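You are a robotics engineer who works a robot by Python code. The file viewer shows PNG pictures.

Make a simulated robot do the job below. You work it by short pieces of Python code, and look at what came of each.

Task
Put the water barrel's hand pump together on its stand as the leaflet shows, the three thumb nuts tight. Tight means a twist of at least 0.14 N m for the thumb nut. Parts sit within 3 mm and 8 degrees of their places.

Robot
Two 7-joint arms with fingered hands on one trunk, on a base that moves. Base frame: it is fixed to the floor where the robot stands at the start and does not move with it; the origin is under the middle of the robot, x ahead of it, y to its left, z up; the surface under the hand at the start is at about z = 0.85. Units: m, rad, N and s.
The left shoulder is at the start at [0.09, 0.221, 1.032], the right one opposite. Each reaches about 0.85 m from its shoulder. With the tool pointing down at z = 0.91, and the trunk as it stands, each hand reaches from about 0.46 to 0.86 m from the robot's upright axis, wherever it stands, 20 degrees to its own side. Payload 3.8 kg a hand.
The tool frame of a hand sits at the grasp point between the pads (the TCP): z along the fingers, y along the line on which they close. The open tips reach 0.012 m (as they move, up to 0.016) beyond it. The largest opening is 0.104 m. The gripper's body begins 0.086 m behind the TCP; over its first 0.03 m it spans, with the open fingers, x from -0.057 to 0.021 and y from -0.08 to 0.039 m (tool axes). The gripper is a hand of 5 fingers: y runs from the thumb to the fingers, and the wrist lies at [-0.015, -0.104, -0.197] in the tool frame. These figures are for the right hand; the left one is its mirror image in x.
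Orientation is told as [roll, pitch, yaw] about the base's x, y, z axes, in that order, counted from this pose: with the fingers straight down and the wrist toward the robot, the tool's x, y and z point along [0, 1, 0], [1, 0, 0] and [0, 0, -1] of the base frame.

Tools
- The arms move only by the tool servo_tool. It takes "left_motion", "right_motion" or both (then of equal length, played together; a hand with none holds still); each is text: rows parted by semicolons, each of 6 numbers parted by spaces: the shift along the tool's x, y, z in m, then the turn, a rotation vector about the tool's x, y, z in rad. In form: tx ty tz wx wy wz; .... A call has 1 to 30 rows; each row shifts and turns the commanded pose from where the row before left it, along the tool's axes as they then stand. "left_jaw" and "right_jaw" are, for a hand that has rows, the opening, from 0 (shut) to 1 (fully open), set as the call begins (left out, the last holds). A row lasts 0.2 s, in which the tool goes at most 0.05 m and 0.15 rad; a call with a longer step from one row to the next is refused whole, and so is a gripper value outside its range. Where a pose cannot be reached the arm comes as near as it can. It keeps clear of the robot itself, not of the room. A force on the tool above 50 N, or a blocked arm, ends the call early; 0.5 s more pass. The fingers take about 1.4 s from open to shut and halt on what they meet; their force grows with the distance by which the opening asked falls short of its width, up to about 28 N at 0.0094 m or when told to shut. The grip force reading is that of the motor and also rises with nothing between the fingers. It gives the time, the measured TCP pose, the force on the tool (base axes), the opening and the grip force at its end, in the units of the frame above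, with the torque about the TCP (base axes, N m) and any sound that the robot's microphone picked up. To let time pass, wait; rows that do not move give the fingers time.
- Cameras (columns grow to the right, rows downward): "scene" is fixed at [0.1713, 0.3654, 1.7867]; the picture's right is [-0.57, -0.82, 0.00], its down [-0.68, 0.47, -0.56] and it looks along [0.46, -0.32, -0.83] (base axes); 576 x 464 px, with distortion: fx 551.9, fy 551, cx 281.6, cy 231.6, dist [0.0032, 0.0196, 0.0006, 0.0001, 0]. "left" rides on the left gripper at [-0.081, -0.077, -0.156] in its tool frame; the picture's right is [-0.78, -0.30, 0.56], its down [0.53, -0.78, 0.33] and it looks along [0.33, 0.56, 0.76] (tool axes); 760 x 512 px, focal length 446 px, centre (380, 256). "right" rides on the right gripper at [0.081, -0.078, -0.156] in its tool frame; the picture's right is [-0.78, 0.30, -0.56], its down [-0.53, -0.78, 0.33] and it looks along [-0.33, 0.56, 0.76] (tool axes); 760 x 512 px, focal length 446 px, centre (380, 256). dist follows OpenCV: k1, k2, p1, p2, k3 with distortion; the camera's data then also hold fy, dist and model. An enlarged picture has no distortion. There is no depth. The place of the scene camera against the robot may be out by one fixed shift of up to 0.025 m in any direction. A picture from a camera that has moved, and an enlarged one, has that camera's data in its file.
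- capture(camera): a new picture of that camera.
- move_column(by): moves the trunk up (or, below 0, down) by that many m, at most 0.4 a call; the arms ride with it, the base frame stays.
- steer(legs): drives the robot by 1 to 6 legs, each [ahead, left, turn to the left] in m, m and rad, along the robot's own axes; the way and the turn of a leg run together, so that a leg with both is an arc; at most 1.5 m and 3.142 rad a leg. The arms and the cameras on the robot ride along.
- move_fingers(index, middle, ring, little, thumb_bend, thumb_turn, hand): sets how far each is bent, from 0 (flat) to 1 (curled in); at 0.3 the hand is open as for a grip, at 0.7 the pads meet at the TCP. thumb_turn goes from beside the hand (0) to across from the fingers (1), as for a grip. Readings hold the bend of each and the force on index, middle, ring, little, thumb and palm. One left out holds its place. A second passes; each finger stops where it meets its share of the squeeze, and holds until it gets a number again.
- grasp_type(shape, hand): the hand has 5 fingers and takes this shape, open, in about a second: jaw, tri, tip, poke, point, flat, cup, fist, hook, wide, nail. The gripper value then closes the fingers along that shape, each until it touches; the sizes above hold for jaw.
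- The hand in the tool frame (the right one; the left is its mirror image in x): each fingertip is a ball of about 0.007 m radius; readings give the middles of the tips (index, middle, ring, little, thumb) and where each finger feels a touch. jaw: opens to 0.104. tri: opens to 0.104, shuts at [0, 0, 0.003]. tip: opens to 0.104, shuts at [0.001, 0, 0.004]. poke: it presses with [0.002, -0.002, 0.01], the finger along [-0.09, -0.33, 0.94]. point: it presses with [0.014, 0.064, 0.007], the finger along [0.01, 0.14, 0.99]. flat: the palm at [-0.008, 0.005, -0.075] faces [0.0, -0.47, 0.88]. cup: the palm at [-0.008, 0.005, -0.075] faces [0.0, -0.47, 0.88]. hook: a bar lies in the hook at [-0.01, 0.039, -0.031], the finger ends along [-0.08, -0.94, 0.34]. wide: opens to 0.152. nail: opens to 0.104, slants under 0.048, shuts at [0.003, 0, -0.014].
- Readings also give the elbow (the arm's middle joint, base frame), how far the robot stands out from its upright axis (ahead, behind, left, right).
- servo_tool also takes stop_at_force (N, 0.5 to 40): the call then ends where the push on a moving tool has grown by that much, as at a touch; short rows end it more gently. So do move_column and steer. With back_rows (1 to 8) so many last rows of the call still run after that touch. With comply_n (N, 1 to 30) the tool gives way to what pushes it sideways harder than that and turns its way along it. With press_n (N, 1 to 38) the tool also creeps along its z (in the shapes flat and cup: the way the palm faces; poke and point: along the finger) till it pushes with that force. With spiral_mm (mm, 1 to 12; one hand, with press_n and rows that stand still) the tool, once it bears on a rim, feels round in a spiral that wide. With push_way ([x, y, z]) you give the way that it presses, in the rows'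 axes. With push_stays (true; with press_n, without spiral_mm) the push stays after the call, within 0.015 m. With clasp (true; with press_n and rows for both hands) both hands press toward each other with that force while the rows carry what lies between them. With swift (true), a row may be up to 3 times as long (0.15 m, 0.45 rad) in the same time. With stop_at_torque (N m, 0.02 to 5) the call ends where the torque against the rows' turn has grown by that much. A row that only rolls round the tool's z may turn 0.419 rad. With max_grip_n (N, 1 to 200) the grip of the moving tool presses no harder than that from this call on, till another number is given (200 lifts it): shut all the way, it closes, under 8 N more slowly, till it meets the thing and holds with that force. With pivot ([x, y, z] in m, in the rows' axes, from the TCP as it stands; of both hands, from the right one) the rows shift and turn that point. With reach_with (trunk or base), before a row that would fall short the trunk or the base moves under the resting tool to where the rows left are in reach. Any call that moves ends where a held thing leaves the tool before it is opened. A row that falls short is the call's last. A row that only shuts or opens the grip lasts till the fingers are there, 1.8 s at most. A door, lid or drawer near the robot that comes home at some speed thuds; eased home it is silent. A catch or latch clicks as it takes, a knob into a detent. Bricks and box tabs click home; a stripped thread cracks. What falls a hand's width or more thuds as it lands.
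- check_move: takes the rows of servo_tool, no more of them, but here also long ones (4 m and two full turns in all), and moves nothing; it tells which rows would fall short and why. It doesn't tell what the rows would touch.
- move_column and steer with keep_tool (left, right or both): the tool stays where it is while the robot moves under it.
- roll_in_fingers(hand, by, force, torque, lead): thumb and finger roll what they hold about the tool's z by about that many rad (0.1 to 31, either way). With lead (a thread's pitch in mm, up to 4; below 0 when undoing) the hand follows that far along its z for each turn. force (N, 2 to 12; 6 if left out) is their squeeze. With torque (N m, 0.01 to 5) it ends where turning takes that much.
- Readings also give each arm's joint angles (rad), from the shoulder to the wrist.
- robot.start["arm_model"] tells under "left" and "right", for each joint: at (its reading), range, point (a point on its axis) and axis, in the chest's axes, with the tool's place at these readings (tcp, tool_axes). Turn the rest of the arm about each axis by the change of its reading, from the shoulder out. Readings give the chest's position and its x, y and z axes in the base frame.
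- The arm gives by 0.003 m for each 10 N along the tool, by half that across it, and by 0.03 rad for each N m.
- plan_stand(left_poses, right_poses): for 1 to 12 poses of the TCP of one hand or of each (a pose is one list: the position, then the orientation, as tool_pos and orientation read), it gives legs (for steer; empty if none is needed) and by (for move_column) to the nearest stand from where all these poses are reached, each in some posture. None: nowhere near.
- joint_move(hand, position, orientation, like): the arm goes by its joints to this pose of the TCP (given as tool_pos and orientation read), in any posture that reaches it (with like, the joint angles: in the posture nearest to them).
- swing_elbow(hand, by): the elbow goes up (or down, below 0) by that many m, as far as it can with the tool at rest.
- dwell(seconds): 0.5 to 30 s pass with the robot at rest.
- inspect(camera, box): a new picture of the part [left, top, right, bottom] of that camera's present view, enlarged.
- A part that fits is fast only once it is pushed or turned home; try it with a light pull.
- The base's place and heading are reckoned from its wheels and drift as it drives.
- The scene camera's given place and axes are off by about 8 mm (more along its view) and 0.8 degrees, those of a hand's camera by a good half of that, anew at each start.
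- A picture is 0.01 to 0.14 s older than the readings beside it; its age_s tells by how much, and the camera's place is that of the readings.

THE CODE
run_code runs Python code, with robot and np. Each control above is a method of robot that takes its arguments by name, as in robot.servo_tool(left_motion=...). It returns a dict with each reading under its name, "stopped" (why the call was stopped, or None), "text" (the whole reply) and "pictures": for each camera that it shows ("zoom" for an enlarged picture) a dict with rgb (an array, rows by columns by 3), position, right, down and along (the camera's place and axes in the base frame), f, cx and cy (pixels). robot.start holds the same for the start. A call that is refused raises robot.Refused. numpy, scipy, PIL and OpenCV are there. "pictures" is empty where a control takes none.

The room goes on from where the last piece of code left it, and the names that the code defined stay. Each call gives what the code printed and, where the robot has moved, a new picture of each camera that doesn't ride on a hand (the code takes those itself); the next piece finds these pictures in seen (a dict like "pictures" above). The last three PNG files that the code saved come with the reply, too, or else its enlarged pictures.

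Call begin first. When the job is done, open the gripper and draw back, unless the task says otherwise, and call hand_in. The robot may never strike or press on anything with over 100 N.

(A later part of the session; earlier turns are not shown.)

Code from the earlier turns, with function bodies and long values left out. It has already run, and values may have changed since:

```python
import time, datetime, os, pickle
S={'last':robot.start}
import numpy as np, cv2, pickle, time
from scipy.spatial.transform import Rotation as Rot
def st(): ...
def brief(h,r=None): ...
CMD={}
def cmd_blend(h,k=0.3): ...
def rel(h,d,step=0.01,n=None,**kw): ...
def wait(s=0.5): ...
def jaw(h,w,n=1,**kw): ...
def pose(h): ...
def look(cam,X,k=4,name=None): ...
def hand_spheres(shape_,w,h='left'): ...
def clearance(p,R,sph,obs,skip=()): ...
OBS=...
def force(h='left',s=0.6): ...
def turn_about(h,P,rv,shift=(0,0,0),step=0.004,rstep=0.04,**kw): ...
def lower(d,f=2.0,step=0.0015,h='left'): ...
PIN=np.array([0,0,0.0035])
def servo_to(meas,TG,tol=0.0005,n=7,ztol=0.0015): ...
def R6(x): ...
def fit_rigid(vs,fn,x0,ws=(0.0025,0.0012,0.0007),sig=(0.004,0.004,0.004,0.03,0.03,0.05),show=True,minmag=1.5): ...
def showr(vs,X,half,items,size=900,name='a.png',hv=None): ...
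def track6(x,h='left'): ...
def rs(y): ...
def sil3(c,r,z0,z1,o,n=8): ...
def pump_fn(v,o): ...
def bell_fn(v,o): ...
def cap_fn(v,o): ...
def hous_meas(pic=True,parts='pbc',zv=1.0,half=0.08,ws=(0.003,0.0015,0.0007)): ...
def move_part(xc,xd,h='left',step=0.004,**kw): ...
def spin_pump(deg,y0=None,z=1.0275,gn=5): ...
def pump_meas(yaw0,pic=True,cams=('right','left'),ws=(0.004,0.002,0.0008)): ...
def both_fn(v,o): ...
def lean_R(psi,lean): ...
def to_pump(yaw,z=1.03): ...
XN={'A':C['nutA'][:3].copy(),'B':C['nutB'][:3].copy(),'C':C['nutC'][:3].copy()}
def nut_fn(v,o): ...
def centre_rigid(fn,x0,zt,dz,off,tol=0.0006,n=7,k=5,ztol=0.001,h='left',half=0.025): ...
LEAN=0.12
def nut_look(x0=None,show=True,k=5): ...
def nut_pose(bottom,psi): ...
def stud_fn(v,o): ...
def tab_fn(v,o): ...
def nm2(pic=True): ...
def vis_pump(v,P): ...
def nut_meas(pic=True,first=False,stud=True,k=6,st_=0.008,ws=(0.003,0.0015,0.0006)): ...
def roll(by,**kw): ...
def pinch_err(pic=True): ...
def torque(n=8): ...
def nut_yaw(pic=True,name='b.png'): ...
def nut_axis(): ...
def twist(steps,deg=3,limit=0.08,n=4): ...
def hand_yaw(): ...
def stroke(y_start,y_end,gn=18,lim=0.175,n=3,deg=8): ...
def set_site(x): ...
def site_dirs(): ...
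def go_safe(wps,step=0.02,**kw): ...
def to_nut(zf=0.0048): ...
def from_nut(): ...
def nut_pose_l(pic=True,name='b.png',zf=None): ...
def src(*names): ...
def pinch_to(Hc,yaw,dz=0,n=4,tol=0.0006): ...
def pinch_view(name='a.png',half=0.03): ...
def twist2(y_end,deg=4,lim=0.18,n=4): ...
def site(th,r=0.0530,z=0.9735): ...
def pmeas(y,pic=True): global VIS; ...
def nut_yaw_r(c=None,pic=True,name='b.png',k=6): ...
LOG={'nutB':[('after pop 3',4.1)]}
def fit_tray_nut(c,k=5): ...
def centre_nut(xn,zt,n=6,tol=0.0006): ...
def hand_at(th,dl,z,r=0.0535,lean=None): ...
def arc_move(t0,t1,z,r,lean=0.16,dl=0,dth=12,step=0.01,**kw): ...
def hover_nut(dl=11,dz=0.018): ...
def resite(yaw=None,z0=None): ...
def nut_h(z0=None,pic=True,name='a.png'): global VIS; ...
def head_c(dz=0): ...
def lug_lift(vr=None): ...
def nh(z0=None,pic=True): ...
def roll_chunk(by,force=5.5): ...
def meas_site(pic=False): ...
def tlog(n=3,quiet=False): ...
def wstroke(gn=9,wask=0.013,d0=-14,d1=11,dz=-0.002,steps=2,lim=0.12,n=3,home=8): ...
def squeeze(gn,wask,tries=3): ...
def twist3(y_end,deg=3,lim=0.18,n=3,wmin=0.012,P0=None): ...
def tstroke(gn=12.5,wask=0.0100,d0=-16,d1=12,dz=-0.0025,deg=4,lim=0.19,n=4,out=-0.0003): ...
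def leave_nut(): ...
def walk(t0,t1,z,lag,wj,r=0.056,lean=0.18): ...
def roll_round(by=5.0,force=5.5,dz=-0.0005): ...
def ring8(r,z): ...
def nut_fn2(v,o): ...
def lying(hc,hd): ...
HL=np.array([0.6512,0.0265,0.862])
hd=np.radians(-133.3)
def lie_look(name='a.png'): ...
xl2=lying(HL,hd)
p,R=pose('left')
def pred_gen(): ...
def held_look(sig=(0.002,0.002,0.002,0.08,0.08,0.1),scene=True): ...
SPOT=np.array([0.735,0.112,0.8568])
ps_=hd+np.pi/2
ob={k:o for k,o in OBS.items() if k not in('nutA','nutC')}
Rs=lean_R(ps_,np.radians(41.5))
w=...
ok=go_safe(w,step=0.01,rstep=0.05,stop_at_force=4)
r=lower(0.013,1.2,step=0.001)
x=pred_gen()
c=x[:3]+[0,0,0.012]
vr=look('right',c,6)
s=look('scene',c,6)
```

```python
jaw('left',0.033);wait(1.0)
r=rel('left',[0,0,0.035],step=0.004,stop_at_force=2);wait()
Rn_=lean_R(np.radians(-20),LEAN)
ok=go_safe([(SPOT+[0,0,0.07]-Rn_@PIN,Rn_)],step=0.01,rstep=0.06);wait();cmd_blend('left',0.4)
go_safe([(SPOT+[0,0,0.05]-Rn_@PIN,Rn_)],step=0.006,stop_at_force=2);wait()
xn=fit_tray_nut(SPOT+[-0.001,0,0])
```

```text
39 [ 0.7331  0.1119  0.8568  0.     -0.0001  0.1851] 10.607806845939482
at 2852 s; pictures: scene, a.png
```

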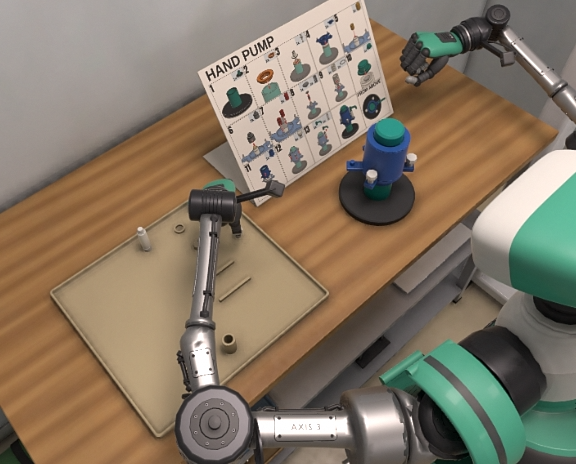

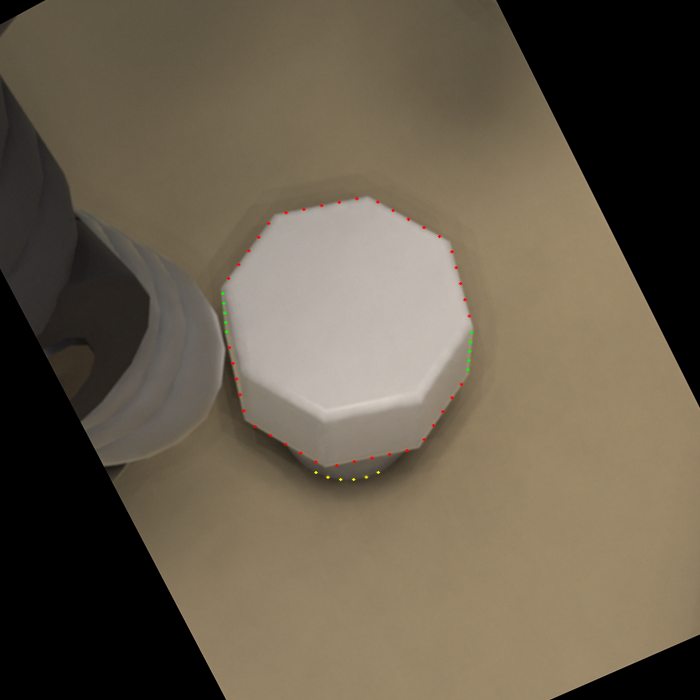

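```python
XN['C']=np.r_[xn[:2],0.88]
def to_ring(th):
    t=np.radians(th);p=CMD['left'][0]
    w=[([p[0]-0.01,p[1],1.05],CMD['left'][1]),([0.72,-0.03,1.09],lean_R(-0.7,0.08)),(site(th,0.088,1.08),lean_R(t-np.pi/2+0.3,0.08)),(site(th,0.08,1.02),lean_R(t-np.pi/2,0.14))]
    ok=go_safe(w,step=0.02);wait();cmd_blend('left',0.4)
    return ok and go_safe([hand_at(th,0,1.0,0.063,0.16)],step=0.006,stop_at_force=2.5)
def from_ring():
    th=hand_yaw()+90;t=np.radians(th)
    return go_safe([(site(th,0.085,1.03),lean_R(t-np.pi/2+0.1,LEAN)),(site(th+2,0.088,1.09),lean_R(t-np.pi/2+0.45,0.05)),([0.70,0.0,1.10],lean_R(-0.5,0.08))],step=0.02)
print(to_ring(10));wait();XPU=pmeas(-5)
```

```text
True
r 0 bot:0.07(22) sil:0.09(10) tab0:0.22(30) tab2:0.65(9) capb:0.03(8) stud0:0.18(16) stud2:0.48(5)
l 0 bot:0.21(16) sil:0.07(28) tab0:0.08(6) tab1:0.43(11) capb:0.41(16) hole:0.13(15) captop:0.10(12) stud1:0.06(2)
right dv [ 0.5 -1.3  0.6 -2.6  1.  -2.6]
left dv [-1.2  1.1 -0.8 -2.  -1.2  1.7]
pump [ 0.6571 -0.1848  0.9502 -0.0036  0.0021] yaw -6.40
at 2862 s; pictures: scene, a.png
```

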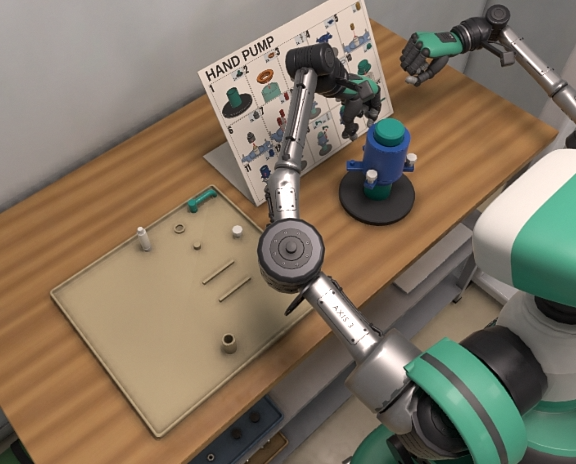

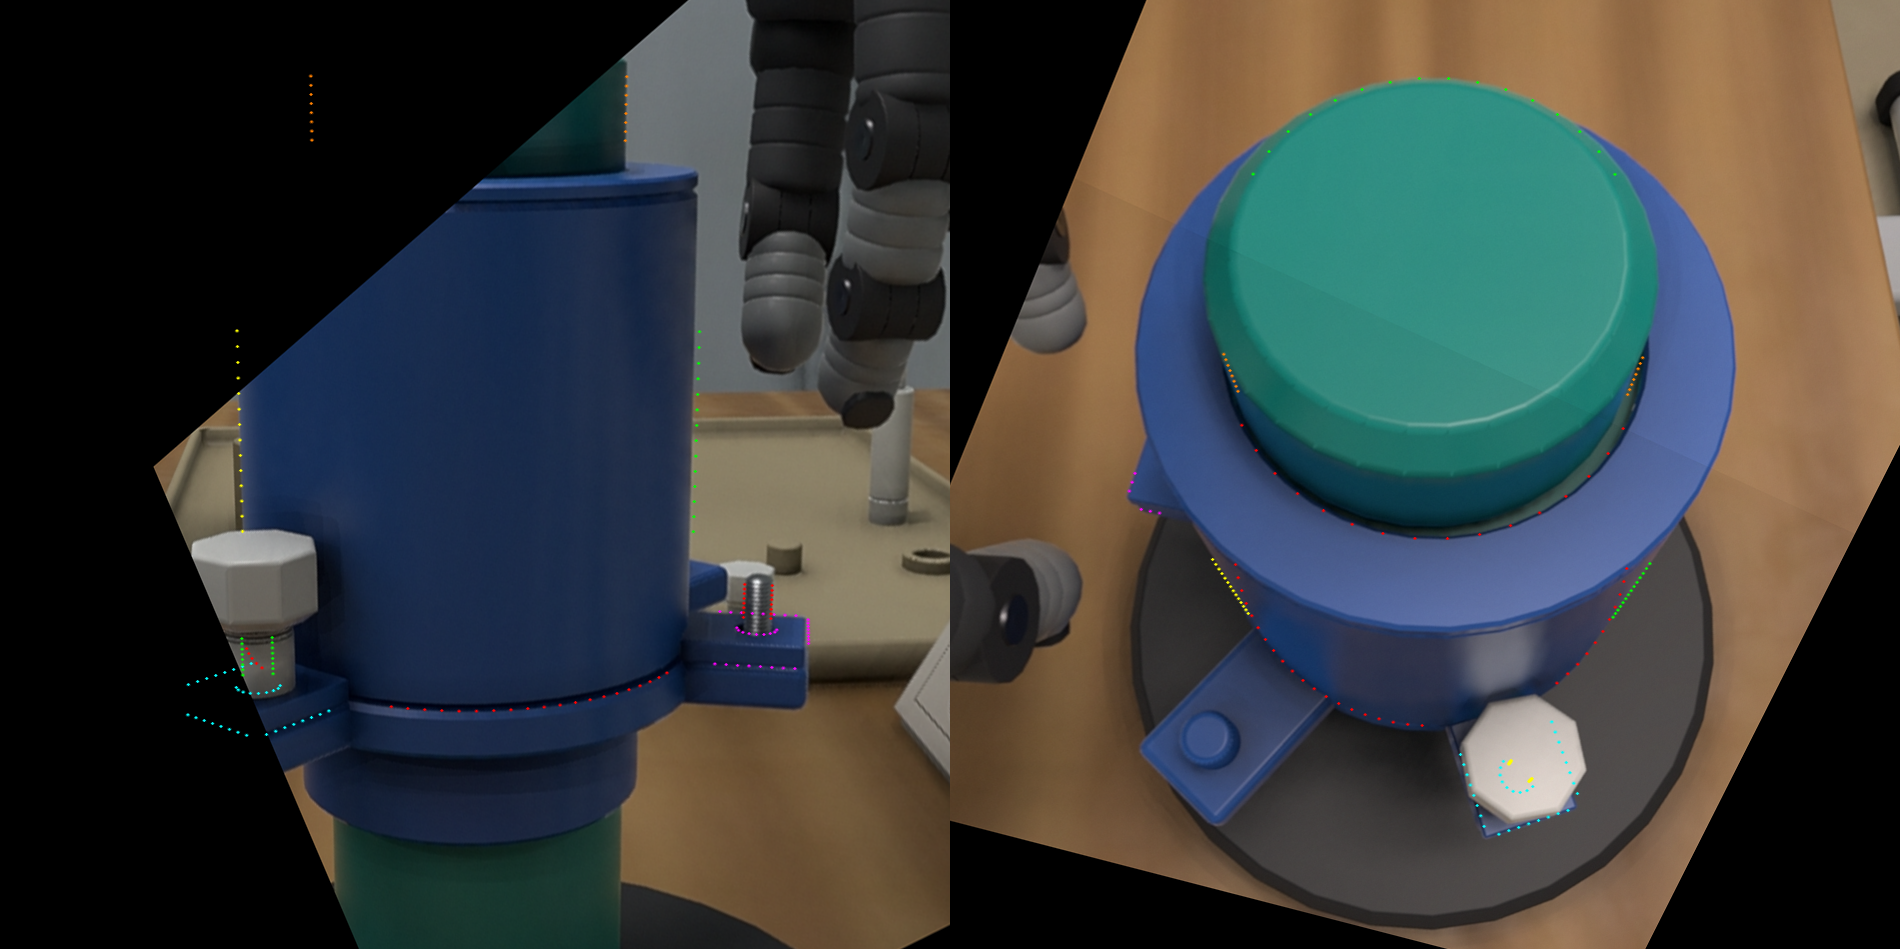

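```python
print(walk(-6.4,9,0.953,10.5,0.036));wait();XPU=pmeas(9,pic=False)
set_site(np.r_[0.6576,-0.1850,0.95,0,0,XPU[5]]);S['lift']=0
from_ring();jaw('left',0.034,max_grip_n=3.5)
RN=lean_R(np.radians(-12),LEAN)
ok=go_safe([(np.r_[XN['C'][:2],1.02],RN)],step=0.02);wait();cmd_blend('left',0.4)
go_safe([(np.r_[XN['C'][:2],0.899]-RN@PIN,RN)],step=0.01,stop_at_force=2);wait();cmd_blend('left',0.3)
xn=fit_tray_nut(XN['C'])
xn=centre_nut(xn,0.8752,n=9,tol=0.0009)
p,R=pose('left');e=R.T@(np.r_[xn[:2],0.8752]-(p+R@PIN));print(e)
if abs(e[0])<0.0016 and abs(e[2])<0.002 and abs(e[1])<0.003:
    track6(xn);jaw('left',0.0,max_grip_n=3.5);wait(1.0);wait(1.0);tlog(2)
    rel('left',[0,0,0.012],step=0.003);rel('left',[0,0,0.05],step=0.01);wait();print(brief('left'))
    x=nut_look()
```

```text
True left pos [ 0.7122 -0.169   0.9588] rpy [-0.186 -0.001 -1.268] F [0.5, -0.1, 0.4] T [-0.04, 0.01, 0.03] w 0.0338 grip 0.0 ff [0.1, 0.0, 0.0, 0.1, 0.1, 0.0] stop=None
True
pump [ 0.6569 -0.1844  0.9502 -0.0044  0.0009] yaw 10.13
30 [ 0.7334  0.1114  0.8568  0.0001 -0.0001  0.1925] 11.029521045849332
[ -0.7   1.3 -21.6] [-1.4 -2.2 -1.3] [0.6 0.1 0.5] 
[ 0.0001  0.0006 -0.0005]
 yaw -12 Tz 0.025/-0.008 Fr -0.2 Fz 0.6 w 13.4/16.7 ff [4.4, 4.4] x [-1.1 -0.1]
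left pos [0.7333 0.1093 0.9399] rpy [-0.123 -0.006 -0.209] F [-0.6, -0.4, 0.1] T [-0.03, -0.02, -0.01] w 0.0134 grip 3.0 ff [4.0, 0.0, 0.1, 0.0, 4.0, 0.0] stop=None
pose [ 0.7295  0.1113  0.9182 -0.0219 -0.057 ] yaw 10.27 lhead:0.02(25) lhs:0.20(7) lfoot:0.01(7)
head centre in tool [-0.1 -3.5  3. ] axis [-0.113 -0.054 -0.992]
at 2903 s; pictures: scene, a.png
```

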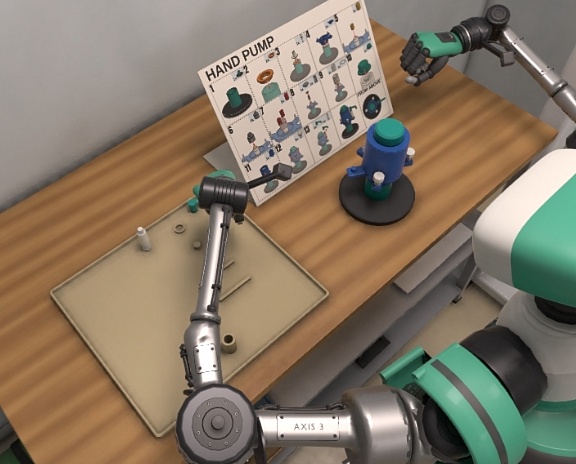

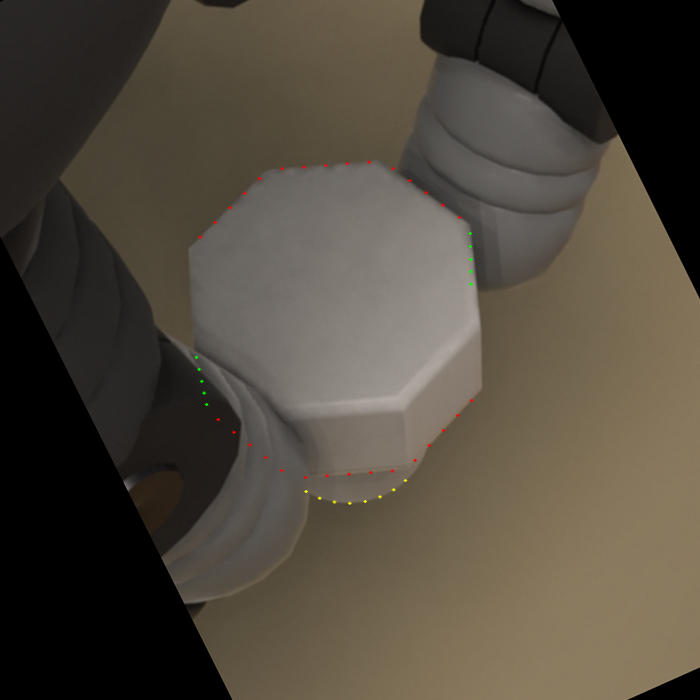

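```python
th,ur,ut=site_dirs();PSI=th-np.pi/2-0.17;SF=S['stud'][:3].copy();print(np.degrees(th),SF)
p=CMD['left'][0]
w=[([p[0]-0.01,p[1],1.06],CMD['left'][1]),([0.72,-0.03,1.09],lean_R(-0.7,0.08)),nut_pose(SF+0.035*ur+[0,0,0.11],th-np.pi/2+0.4),nut_pose(SF+0.03*ur+[0,0,0.055],th-np.pi/2)]
ok=go_safe(w,step=0.02);wait();cmd_blend('left',0.4)
if ok: ok=go_safe([nut_pose(SF+0.012*ur+[0,0,0.020],PSI)],step=0.005,stop_at_force=2);wait()
print(ok,brief('left'))
x=nut_meas(first=True,st_=0.02)
```

```text
10.132008348150906 [ 0.709  -0.1765  0.95  ]
True left pos [ 0.7215 -0.1802  0.9914] rpy [-0.112  0.053 -1.568] F [0.1, -0.6, 0.3] T [0.0, 0.02, -0.01] w 0.0149 grip 3.6 ff [4.3, 0.0, 0.1, 0.0, 4.4, 0.1] stop=None
r 0 head:0.09(4) hs:0.25(2) shank:0.10(10) foot:0.07(14)
r 1 tab:0.18(19) wall:0.07(14)
r 2 ribsil:0.08(19) ribdome:0.17(9)
l 0 head:0.03(25) hs:0.20(6) foot:0.02(7)
l 1 tab:0.08(20) wall:0.05(12) top:0.05(6)
l 2 ribsil:0.05(13) ribdome:0.15(9)
right dv [-0.4 -2.2  1.3 -2.9  0.1 -2.1]
left dv [-0.6 -0.  -0.4 -0.3 -0.7 -0.3]
nut foot - stud foot mm [11.6  1.3 20.1] tilt [ 0.011 -0.013] yaw -68.6
at 2914 s; pictures: scene, a.png
```

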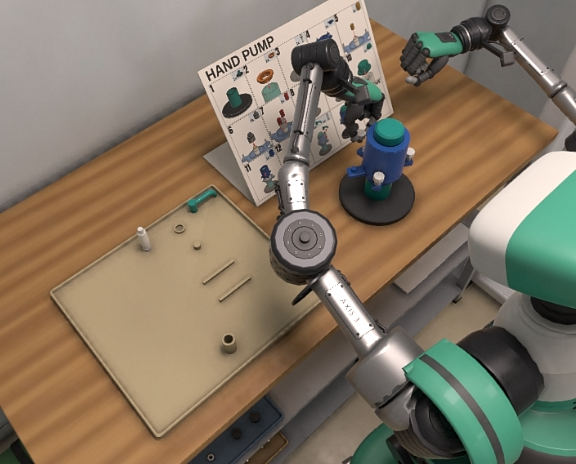

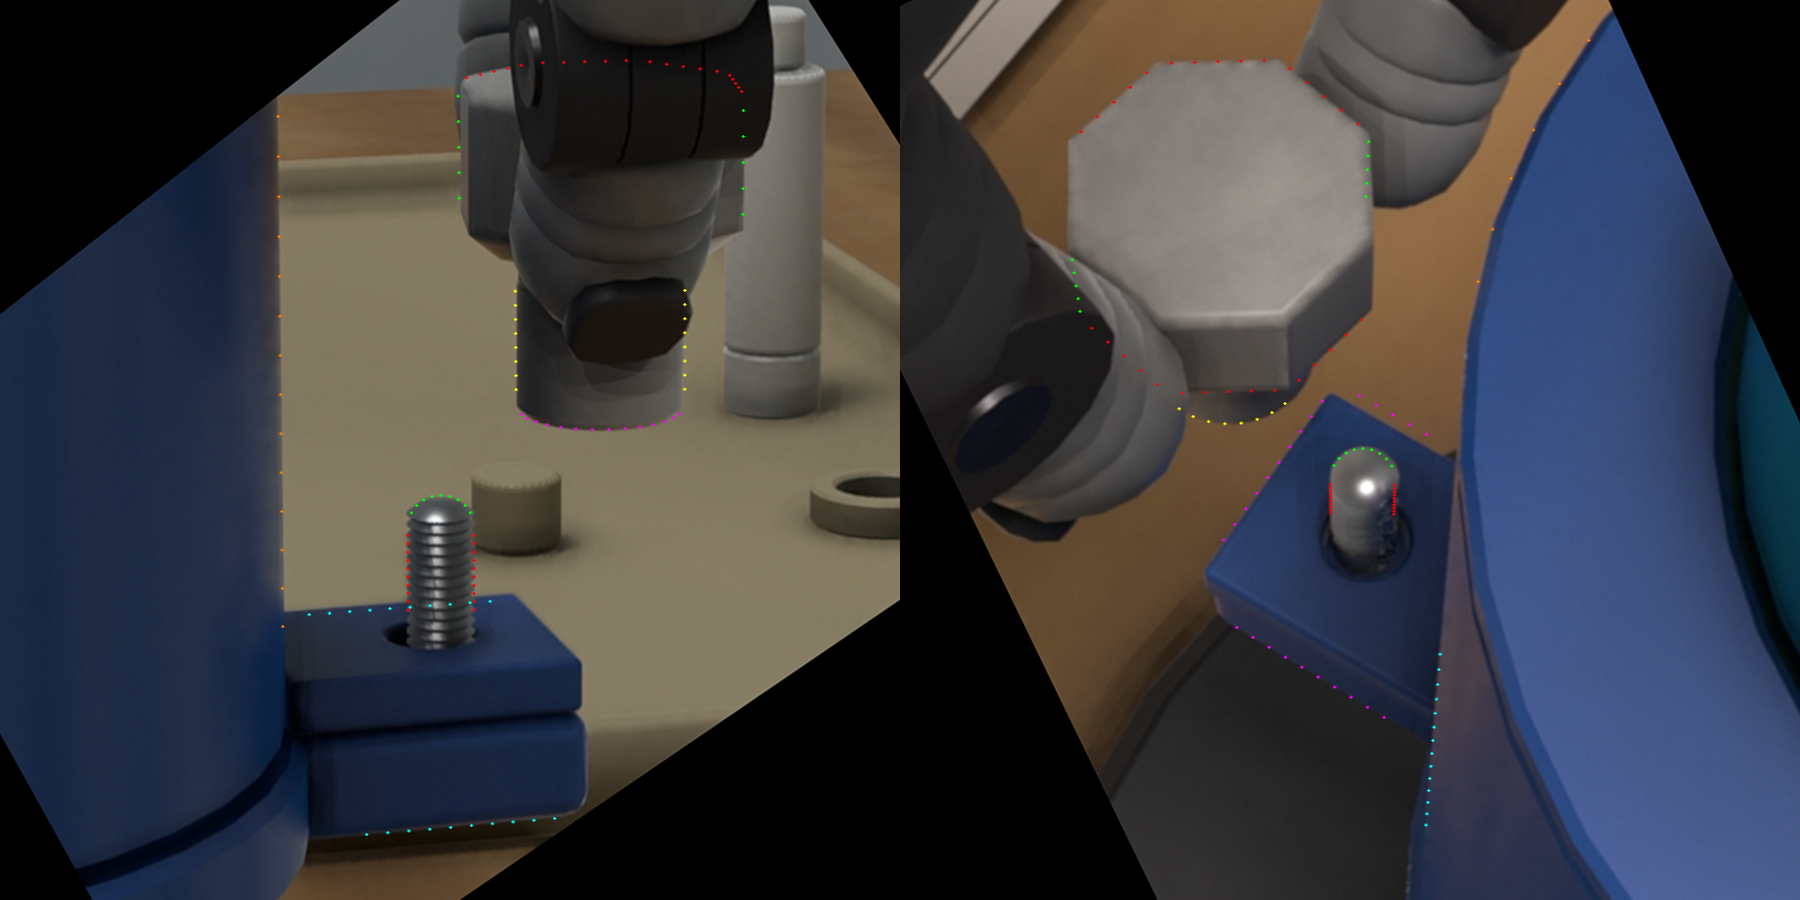

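```python
q=R6(S['tab']).T@(S['stud'][:3]-S['tab'][:3]);S['srel']=q[:2];print(q,np.degrees(S['tab'][5]))
th,ur,ut=site_dirs()
TG=S['stud'][:3]+[0,0,0.018]+0.003*ur
x,b=servo_to(nm2,TG,tol=0.0012,n=3)
TG=S['stud'][:3]+[0,0,0.017]+0.0002*ur
x,b=servo_to(nm2,TG,tol=0.0006,n=10,ztol=0.0012);print(force())
if np.linalg.norm((b-TG)[:2])<0.0008:
    r=lower(b[2]-0.950-0.0105,1.5);wait();tlog(2);x=nut_meas()
```

```text
[0.0529 0.0001 0.0002] 8.792886620655363
nut foot - stud foot mm [11.6  1.3 20.1] tilt [ 0.012 -0.014] yaw -68.7
nut foot - stud foot mm [ 3.1  0.1 18.3] tilt [ 0.013 -0.015] yaw -69.2
nut foot - stud foot mm [ 3.1  0.2 18.3] tilt [ 0.014 -0.017] yaw -69.2
nut foot - stud foot mm [ 3.1  0.2 18.3] tilt [ 0.015 -0.019] yaw -69.1
nut foot - stud foot mm [ 1.  -0.7 17.2] tilt [ 0.015 -0.02 ] yaw -70.3
nut foot - stud foot mm [ 0.3  0.6 17.3] tilt [ 0.017 -0.018] yaw -71.7
nut foot - stud foot mm [ 0.3  0.7 17.3] tilt [ 0.018 -0.016] yaw -72.7
[ 0.08 -0.78 -0.27]
lowered 6.0 mm free F [0.34 0.05 0.1 ] w 0.0129 [2.6, 0.1, 0.0, 0.0, 2.8, 0.1]
 yaw -90 Tz 0.000/0.001 Fr 0.1 Fz 0.3 w 12.9/10.7 ff [2.6, 2.8] x [-1.  -0.1]
nut foot - stud foot mm [ 0.8  0.3 10. ] tilt [ 0.02  -0.008] yaw -73.6
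at 2922 s; pictures: scene, a.png
```

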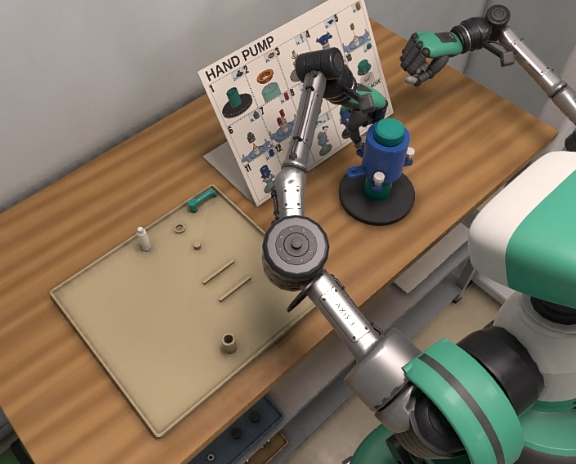

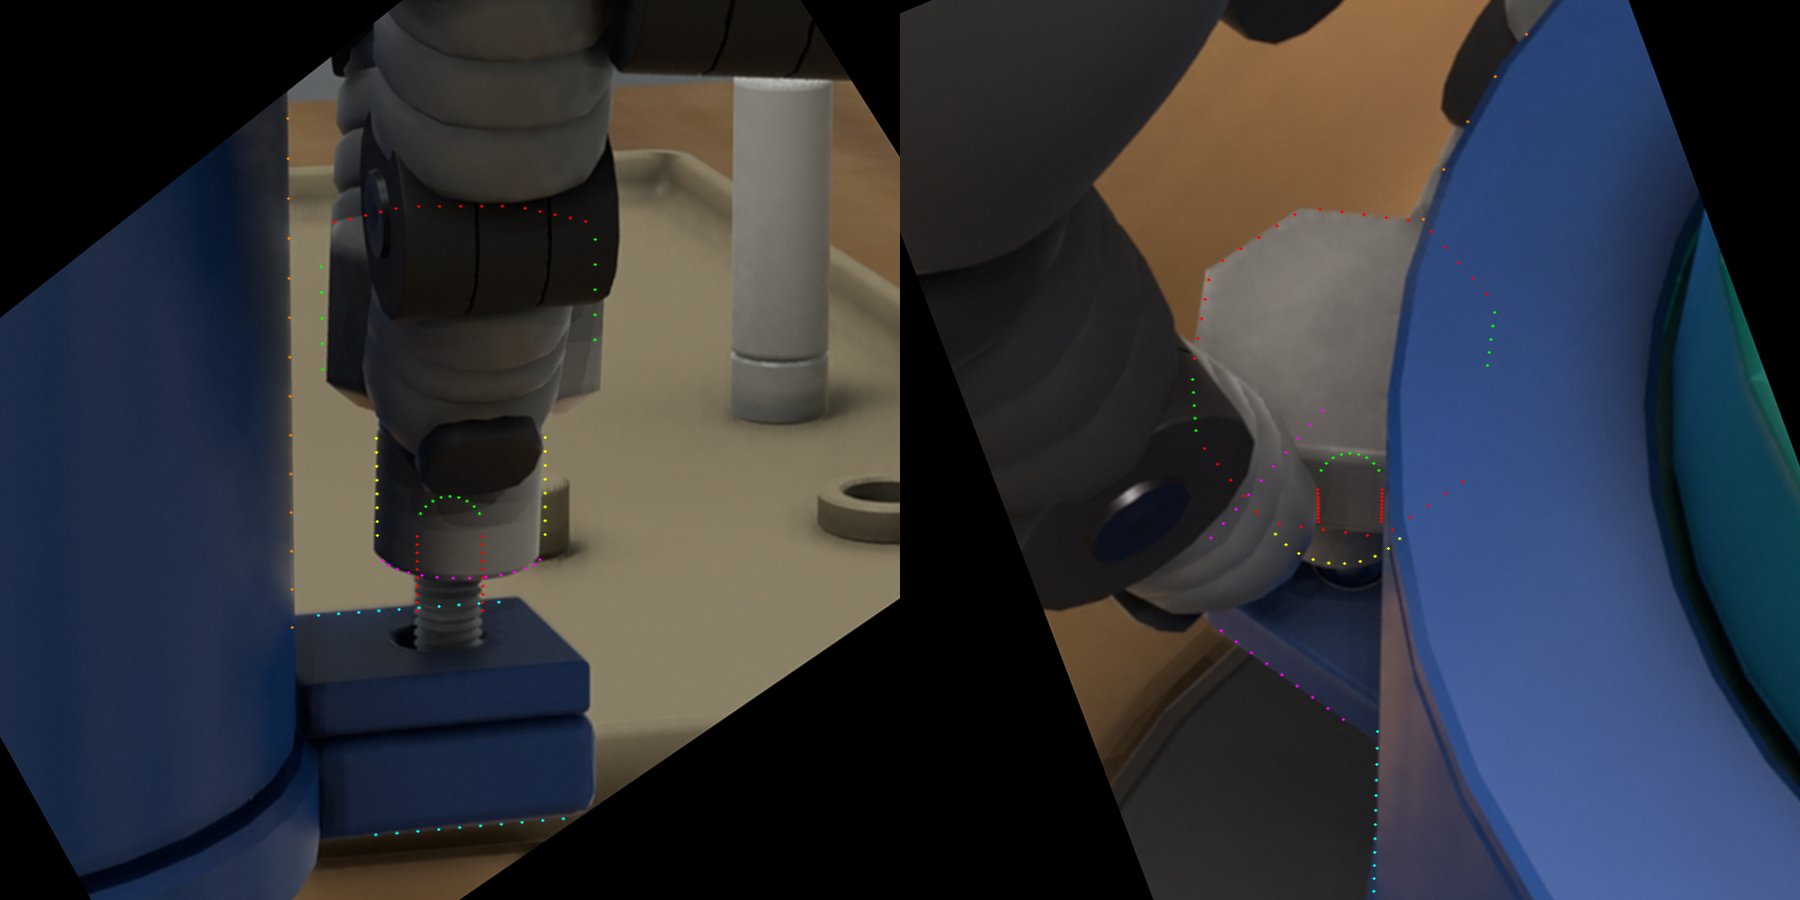

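```python
jaw('left',0.029,max_grip_n=3);wait(1.0);wait(0.5)
z=nh(0.0085);tlog(1)
th=np.degrees(S['tab'][5]);pinch_to(head_c(),th-90-11,-0.001,n=2,tol=0.001);x,t=meas_site(pic=True);S['a']=(np.degrees(x[5])-t)%45;S['turned']=0;S['nut']='C';LOG['C']=[]
```

```text
nut foot 8.00 mm over the plate, lug lifted -0.12, pump yaw 8.8
   foot over joint line 7.23 (line at 0.65)
 yaw -90 Tz -0.020/-0.006 Fr -0.3 Fz -0.0 w 29.2/29.7 ff [0.0, 0.0] x [-0.5  0.5]
pinch err (tool) mm [1.1 0.2 2.7] yaw -92.0
nut yaw 16.1, on pump 7.3 (mod 45), flats vs pinch -4.4, inliers 22, centre in tool [ 2.4 -0.   1.5]
at 2929 s; pictures: scene, a.png, b.png
```

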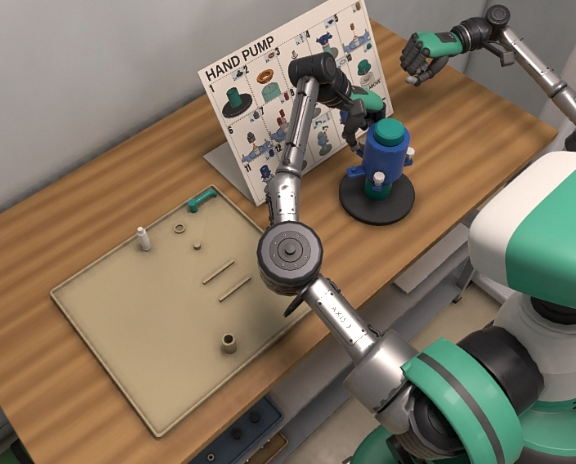

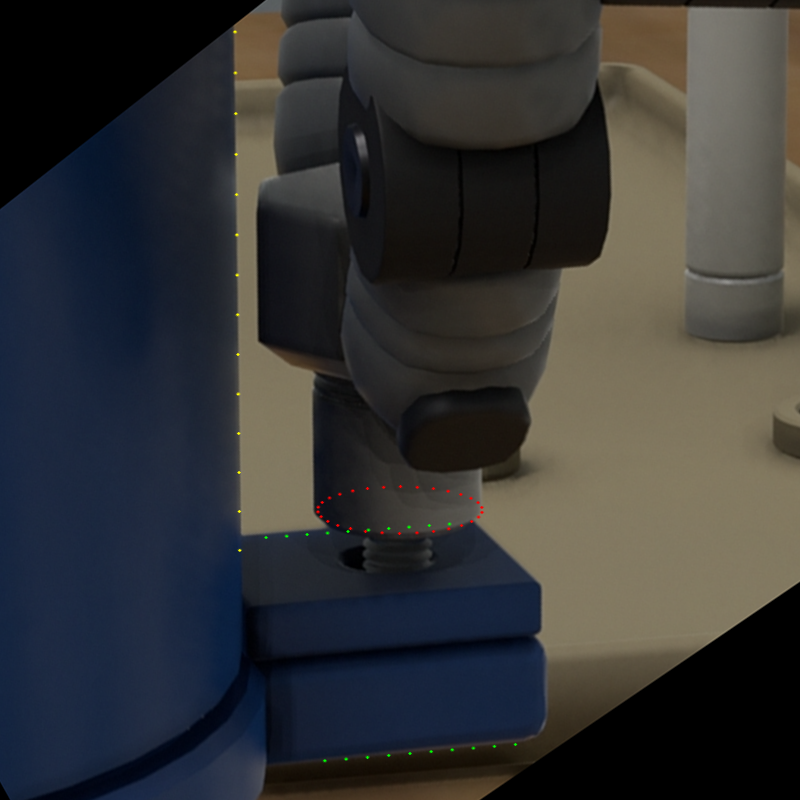

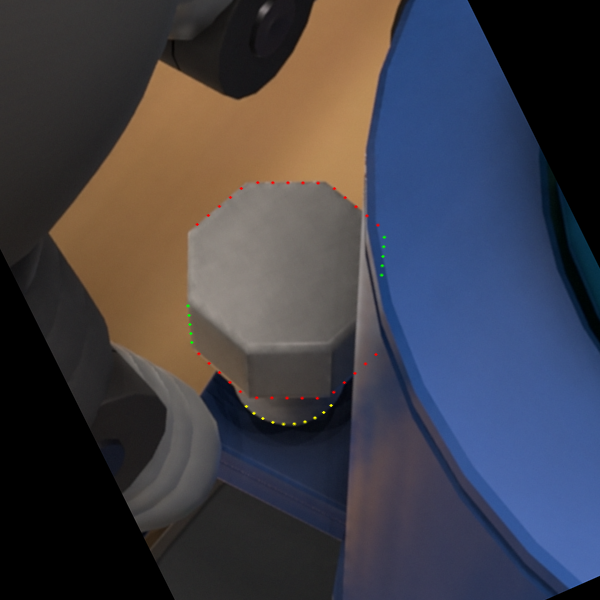

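```python
def wstroke(gn=9,wask=0.013,d0=-14,d1=11,dz=-0.002,steps=2,lim=0.12,n=2,home=8,down=0.0):
    th=np.degrees(S['tab'][5])
    if not pinch_to(head_c(),th-90-d0,dz,n=3,tol=0.0008): return None
    jaw('left',wask,max_grip_n=gn);wait(1.0)
    dth=np.clip(home-th,-3,3) if abs(th-home)>2.5 else 0
    if dth or down:
        turn_about('left',np.r_[S['tab'][:2],0.97],[0,0,np.radians(dth)],shift=(0,0,-down),rstep=0.02);th+=dth
        S['tab'][5]=np.radians(th);S['stud'][:2]=S['tab'][:2]+0.0526*np.array([np.cos(S['tab'][5]),np.sin(S['tab'][5])])
    tz=twist3(th-90-d1,deg=(d1-d0)/steps,lim=lim,n=n,wmin=0.008)
    tp=np.array(st()['left_fingertips']);w=0.5*(st()['left_width']+tp[0,1]-tp[4,1]-0.014);jaw('left',0.029);wait(0.8)
    if hand_yaw()>th-90-10: turn_about('left',nut_axis(),[0,0,np.radians(th-90-11-hand_yaw())],rstep=0.05);wait()
    x,t=meas_site();a=(np.degrees(x[5])-t)%45
    d=(S['a']-a+5)%45-5;S['a']=a;S['turned']+=d
    print('== turned %.0f (sum %.0f) torque %.3f site %.1f'%(d,S['turned'],tz,t));LOG.setdefault(S['nut'],[]).append((round(S['turned'],1),round(tz,3)));return tz,d,w
for i in range(6):
    o=wstroke(gn=3.5,wask=0.0155,d0=-15,d1=12,dz=0.0,down=0.001,steps=1)
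    z=nh(S['nz'],pic=(i==5))
    if o is None or o[0]>0.06 or o[1]<8 or o[2]<0.0125 or z>0.0079: break
```

```text
pinch err (tool) mm [-0.9  1.8  4.4] yaw -65.4
 yaw -92 Tz 0.000/0.025 Fr 0.9 Fz 1.3 w 18.0/17.5 ff [2.9, 2.7] x [ 0. -1.]
nut yaw 44.5, on pump 34.7 (mod 45), flats vs pinch -20.7, inliers 27, centre in tool [-1.1 -0.3  3.5]
== turned 19 (sum 19) torque 0.016 site 12.1
nut foot 7.65 mm over the plate, lug lifted -0.40, pump yaw 12.1
   foot over joint line 7.20 (line at 0.05)
pinch err (tool) mm [ 1.5 -1.1  2.8] yaw -63.2
 yaw -93 Tz 0.025/0.004 Fr 0.3 Fz 1.2 w 18.4/17.0 ff [3.1, 2.9] x [-0.4 -1. ]
nut yaw 20.6, on pump 11.5 (mod 45), flats vs pinch 1.2, inliers 21, centre in tool [-0.5 -0.4  2.4]
== turned 22 (sum 40) torque 0.011 site 9.8
nut foot 8.00 mm over the plate, lug lifted -0.91, pump yaw 9.7
   foot over joint line 7.24 (line at -0.15)
pinch err (tool) mm [0.2 0.7 3.8] yaw -65.7
 yaw -92 Tz 0.025/0.042 Fr 0.7 Fz 1.0 w 18.9/16.9 ff [2.8, 2.2] x [-0.2 -0.6]
nut yaw 7.2, on pump 42.5 (mod 45), flats vs pinch -13.0, inliers 25, centre in tool [-1.  -0.6  1.8]
== turned 16 (sum 57) torque 0.036 site 12.5
nut foot 7.65 mm over the plate, lug lifted -0.48, pump yaw 12.5
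   foot over joint line 7.22 (line at -0.05)
pinch err (tool) mm [0.1 0.3 3.3] yaw -63.0
 yaw -92 Tz 0.020/0.025 Fr -0.2 Fz 1.1 w 17.8/18.4 ff [2.9, 2.7] x [-1.1 -0.9]
nut yaw 32.2, on pump 22.6 (mod 45), flats vs pinch 12.6, inliers 22, centre in tool [-0.1 -1.1  1.4]
== turned 18 (sum 75) torque 0.023 site 10.7
nut foot 7.90 mm over the plate, lug lifted -0.89, pump yaw 10.6
   foot over joint line 7.16 (line at -0.15)
pinch err (tool) mm [-0.6  0.4  4.1] yaw -64.7
 yaw -94 Tz 0.000/0.004 Fr 0.4 Fz 0.2 w 16.3/17.6 ff [3.7, 3.4] x [-0.2 -0.2]
nut yaw 12.6, on pump 4.6 (mod 45), flats vs pinch -5.5, inliers 18, centre in tool [-0.8 -0.3  3.4]
== turned 18 (sum 93) torque 0.002 site 9.1
nut foot 7.90 mm over the plate, lug lifted -0.68, pump yaw 9.1
   foot over joint line 7.12 (line at 0.10)
pinch err (tool) mm [ 0.2 -0.1  3.4] yaw -66.4
 yaw -93 Tz -0.005/0.002 Fr 0.8 Fz 1.0 w 18.3/17.6 ff [3.2, 3.6] x [-1.1  0.3]
nut yaw 35.4, on pump 26.3 (mod 45), flats vs pinch 16.4, inliers 25, centre in tool [ 1.5 -1.7  2.2]
== turned 25 (sum 117) torque 0.000 site 11.4
nut foot 7.75 mm over the plate, lug lifted -1.11, pump yaw 11.3
   foot over joint line 6.99 (line at -0.35)
at 3020 s; pictures: scene, a.png
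```

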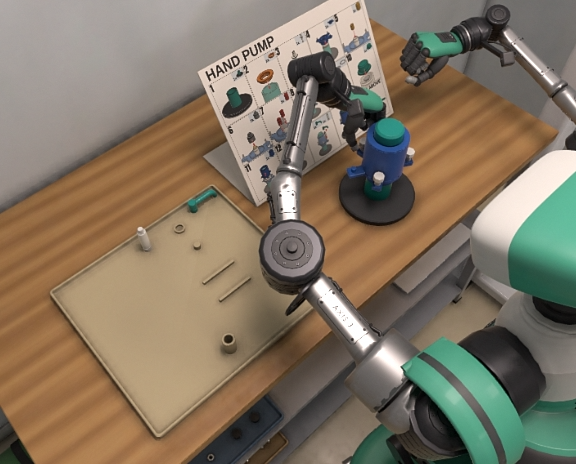

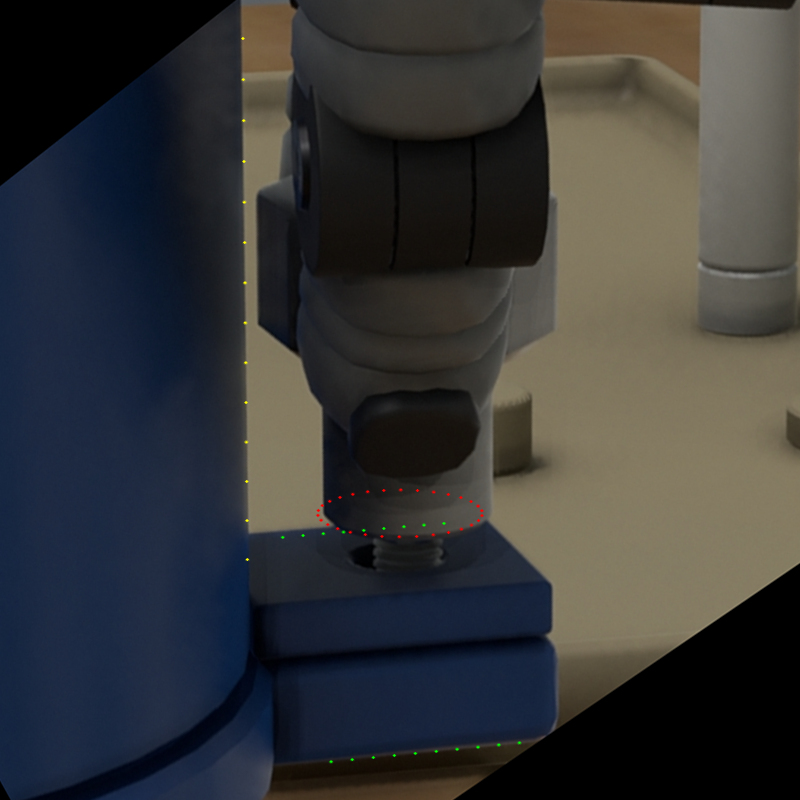

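```python
import io,contextlib
def run_strokes(n,gn,wask,down,tmax=0.05,**kw):
    for i in range(n):
        b=io.StringIO()
        with contextlib.redirect_stdout(b):
            o=wstroke(gn=gn,wask=wask,d0=-16,d1=12,down=down,steps=1,**kw);z=nh(S['nz'],pic=False)
        t=b.getvalue();bad=o is None or o[0]>tmax or o[1]<8 or o[2]<0.0125 or z>0.0079 or 'STOP' in t or 'heard' in t or 'REACH' in t
        if bad: print(t);break
        print('%d:%.0f/%.3f/%.2f/%.0f'%(i,S['turned'],o[0],z*1000,np.degrees(S['tab'][5])),end='  ')
    nh(S['nz'])
t0=time.time();run_strokes(12,4.5,0.015,0.0006,dz=-0.0005);print(time.time()-t0)
```

```text
0:141/0.008/6.92/10  1:164/0.018/6.96/12  2:192/0.027/6.89/10  3:218/0.040/6.85/11  4:240/0.019/6.75/11  5:262/0.036/6.79/10  6:288/0.008/6.65/11  7:307/0.015/6.56/9  8:332/0.027/6.57/9  9:357/0.036/6.54/10  10:379/0.016/6.46/10  11:399/0.048/6.43/11  nut foot 7.15 mm over the plate, lug lifted -0.69, pump yaw 10.8
   foot over joint line 6.51 (line at -0.05)
762.4099018573761
at 3201 s; pictures: scene, a.png
```

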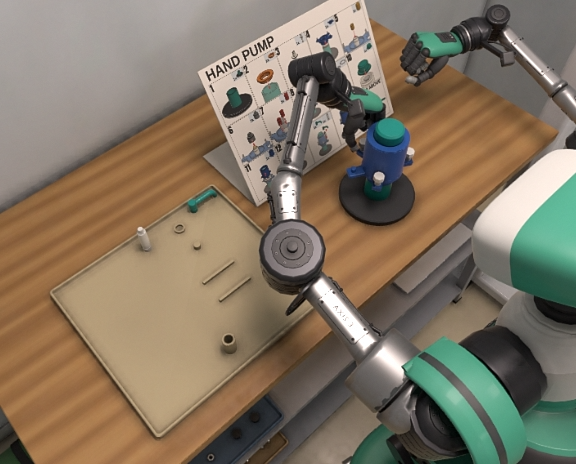

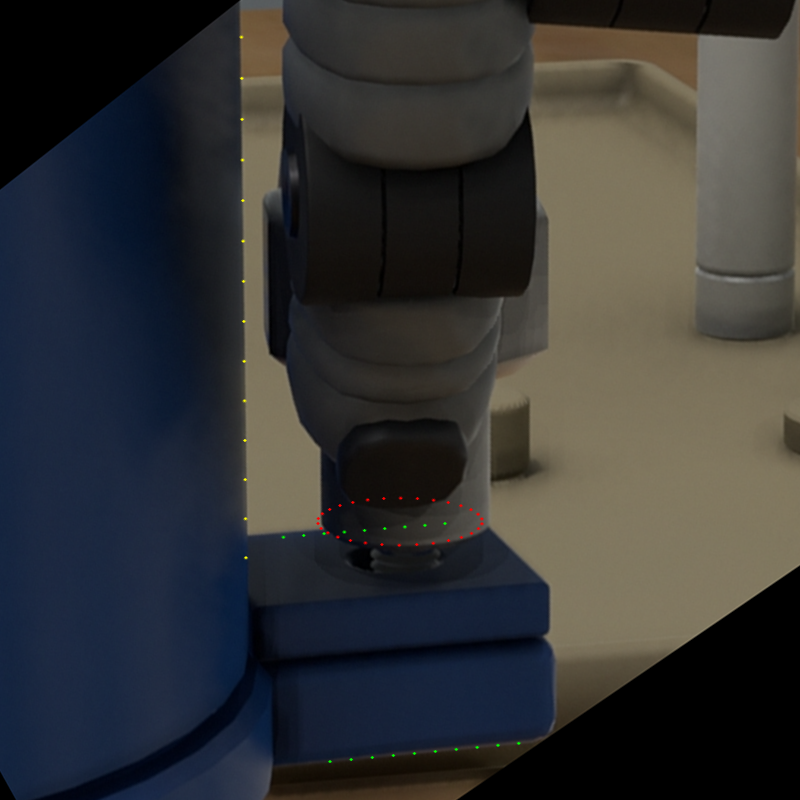

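```python
print(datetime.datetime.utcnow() if hasattr(datetime,'datetime') else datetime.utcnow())
z=nh(S['nz'],pic=False)
for i in range(4):
    z0=z;r,z=roll_round(4.0,5.5)
    if z<0.0052 or z>z0-0.0001 or r['left_width']>0.03 or r['left_width']<0.017 or 'heard' in r['text']: break
```

```text
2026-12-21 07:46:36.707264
nut foot 7.15 mm over the plate, lug lifted -0.68, pump yaw 10.8
   foot over joint line 6.47 (line at 0.00)
nut yaw 21.8, on pump 11.0 (mod 45), flats vs pinch 2.4, inliers 20, centre in tool [0.2 0.6 2.9]
pinch err (tool) mm [-0.  -0.7  4.3] yaw -89.4

  >> fingers rolled : 3.962
  >> strokes : 7
left pos [ 0.7097 -0.1764  0.9768] rpy [-0.124  0.006 -1.561] F [-0.1, -0.2, -0.6] T [-0.02, -0.01, 0.02] w 0.0265 grip 0.0 ff [0.0, 0.0, 0.1, 0.1, 0.1, 0.0] stop=None [[0.1, 18.7, 3.9], [-0.4, -20.9, 2.6]] t 3219.0
nut foot 7.05 mm over the plate, lug lifted -0.06, pump yaw 11.2
   foot over joint line 6.64 (line at 0.35)
at 3220 s; pictures: scene, a.png
```

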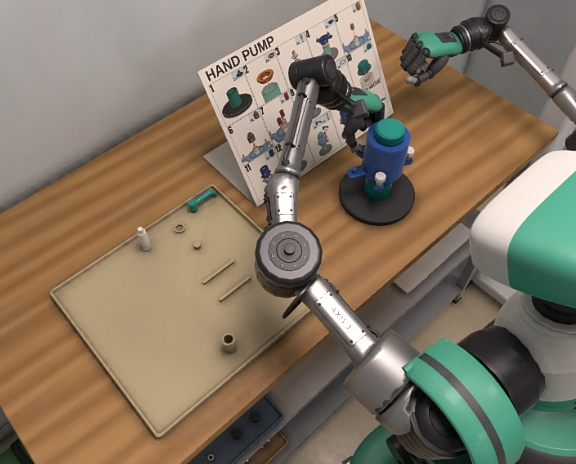

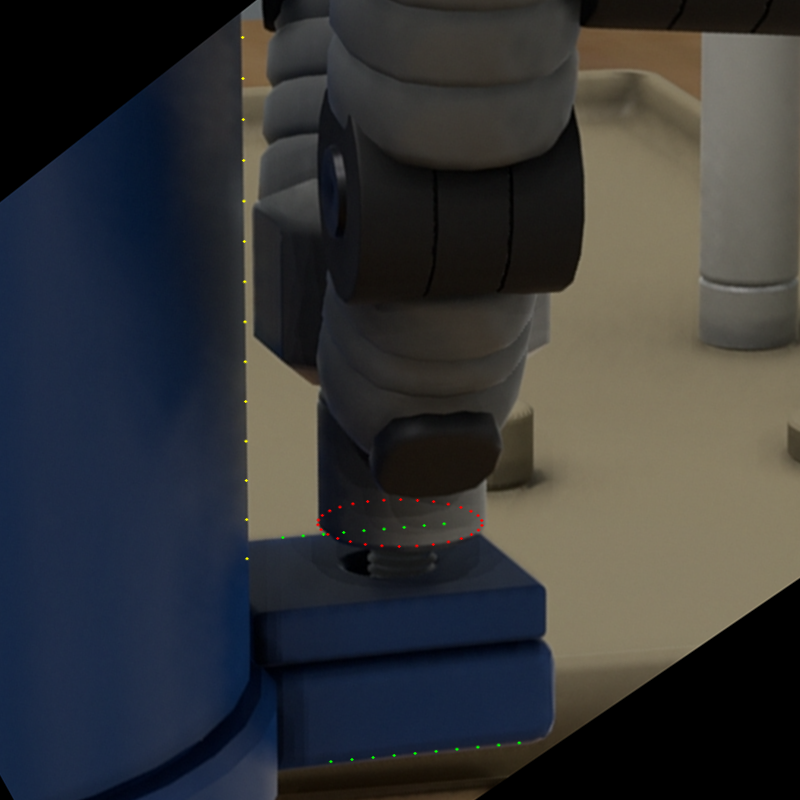

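```python
def qstroke(gn=6,wask=0.014,d0=-17,d1=13,dz=-0.001,home=8):
    th=np.degrees(S['tab'][5])
    if not pinch_to(head_c(),th-90-d0,dz,n=1,tol=0.0012): return None
    jaw('left',wask,max_grip_n=gn);wait(0.6)
    dth=np.clip(home-th,-3,3) if abs(th-home)>2.5 else 0
    P=nut_axis();_,ur,ut=site_dirs();th+=dth;S['tab'][5]=np.radians(th);S['stud'][:2]=S['tab'][:2]+0.0526*np.array([np.cos(S['tab'][5]),np.sin(S['tab'][5])])
    turn_about('left',P,[0,0,np.radians(th-90-d1-hand_yaw())],shift=ut*0.0526*np.radians(dth),rstep=0.05);a,b,tp,r=tlog(2);tz=0.35*a+0.65*b
    w=0.5*(r['left_width']+(tp[0,1]-tp[1,1])/1000-0.014);jaw('left',0.028);wait(0.5)
    x,t=meas_site();a=(np.degrees(x[5])-t)%45
    d=(S['a']-a+3)%45-3;S['a']=a;S['turned']+=d;LOG.setdefault(S['nut'],[]).append((round(S['turned'],1),round(tz,3)));return tz,d,w
def run_q(n,tmax=0.05,**kw):
    hi=0
    for i in range(n):
        b=io.StringIO()
        with contextlib.redirect_stdout(b): o=qstroke(**kw)
        t=b.getvalue()
        if o is not None: hi=hi+1 if o[0]>tmax else 0
        if o is None or hi>=2 or o[1]<8 or o[2]<0.0125 or 'STOP' in t or 'heard' in t or 'REACH' in t: print(t,o);break
        print('%.0f/%.3f/%.0f'%(S['turned'],o[0],np.degrees(S['tab'][5])),end='  ')
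    nh(S['nz']-n*0.00003)
turn_about('left',nut_axis(),[0,0,np.radians(np.degrees(S['tab'][5])-101-hand_yaw())],rstep=0.05);wait()
x,t=meas_site();S['a']=(np.degrees(x[5])-t)%45
t0=time.time();run_q(14);print(time.time()-t0)
```

```text
nut yaw 33.3, on pump 22.1 (mod 45), flats vs pinch 10.5, inliers 20, centre in tool [-1.2 -2.5  1.4]
426/0.008/11  455/0.002/12  483/0.033/12  507/0.017/10  532/0.017/11  555/-0.002/9  576/0.011/12  597/0.008/9  623/0.002/10  pinch err (tool) mm [ 1.1 -1.1  2.6] yaw -62.9
 yaw -93 Tz 0.010/-0.014 Fr -0.2 Fz 1.6 w 7.8/11.7 ff [3.5, 3.6] x [-1.3  0. ]
nut yaw 24.0, on pump 13.6 (mod 45), flats vs pinch 4.3, inliers 10, centre in tool [0.9 0.4 3.5]
 (np.float64(-0.005462937765094447), np.float64(8.21963289318904), np.float64(0.009750000000000002))
nut foot 6.00 mm over the plate, lug lifted -1.25, pump yaw 10.4
   foot over joint line 5.10 (line at -0.35)
569.5751960277557
at 3335 s; pictures: scene, a.png
```

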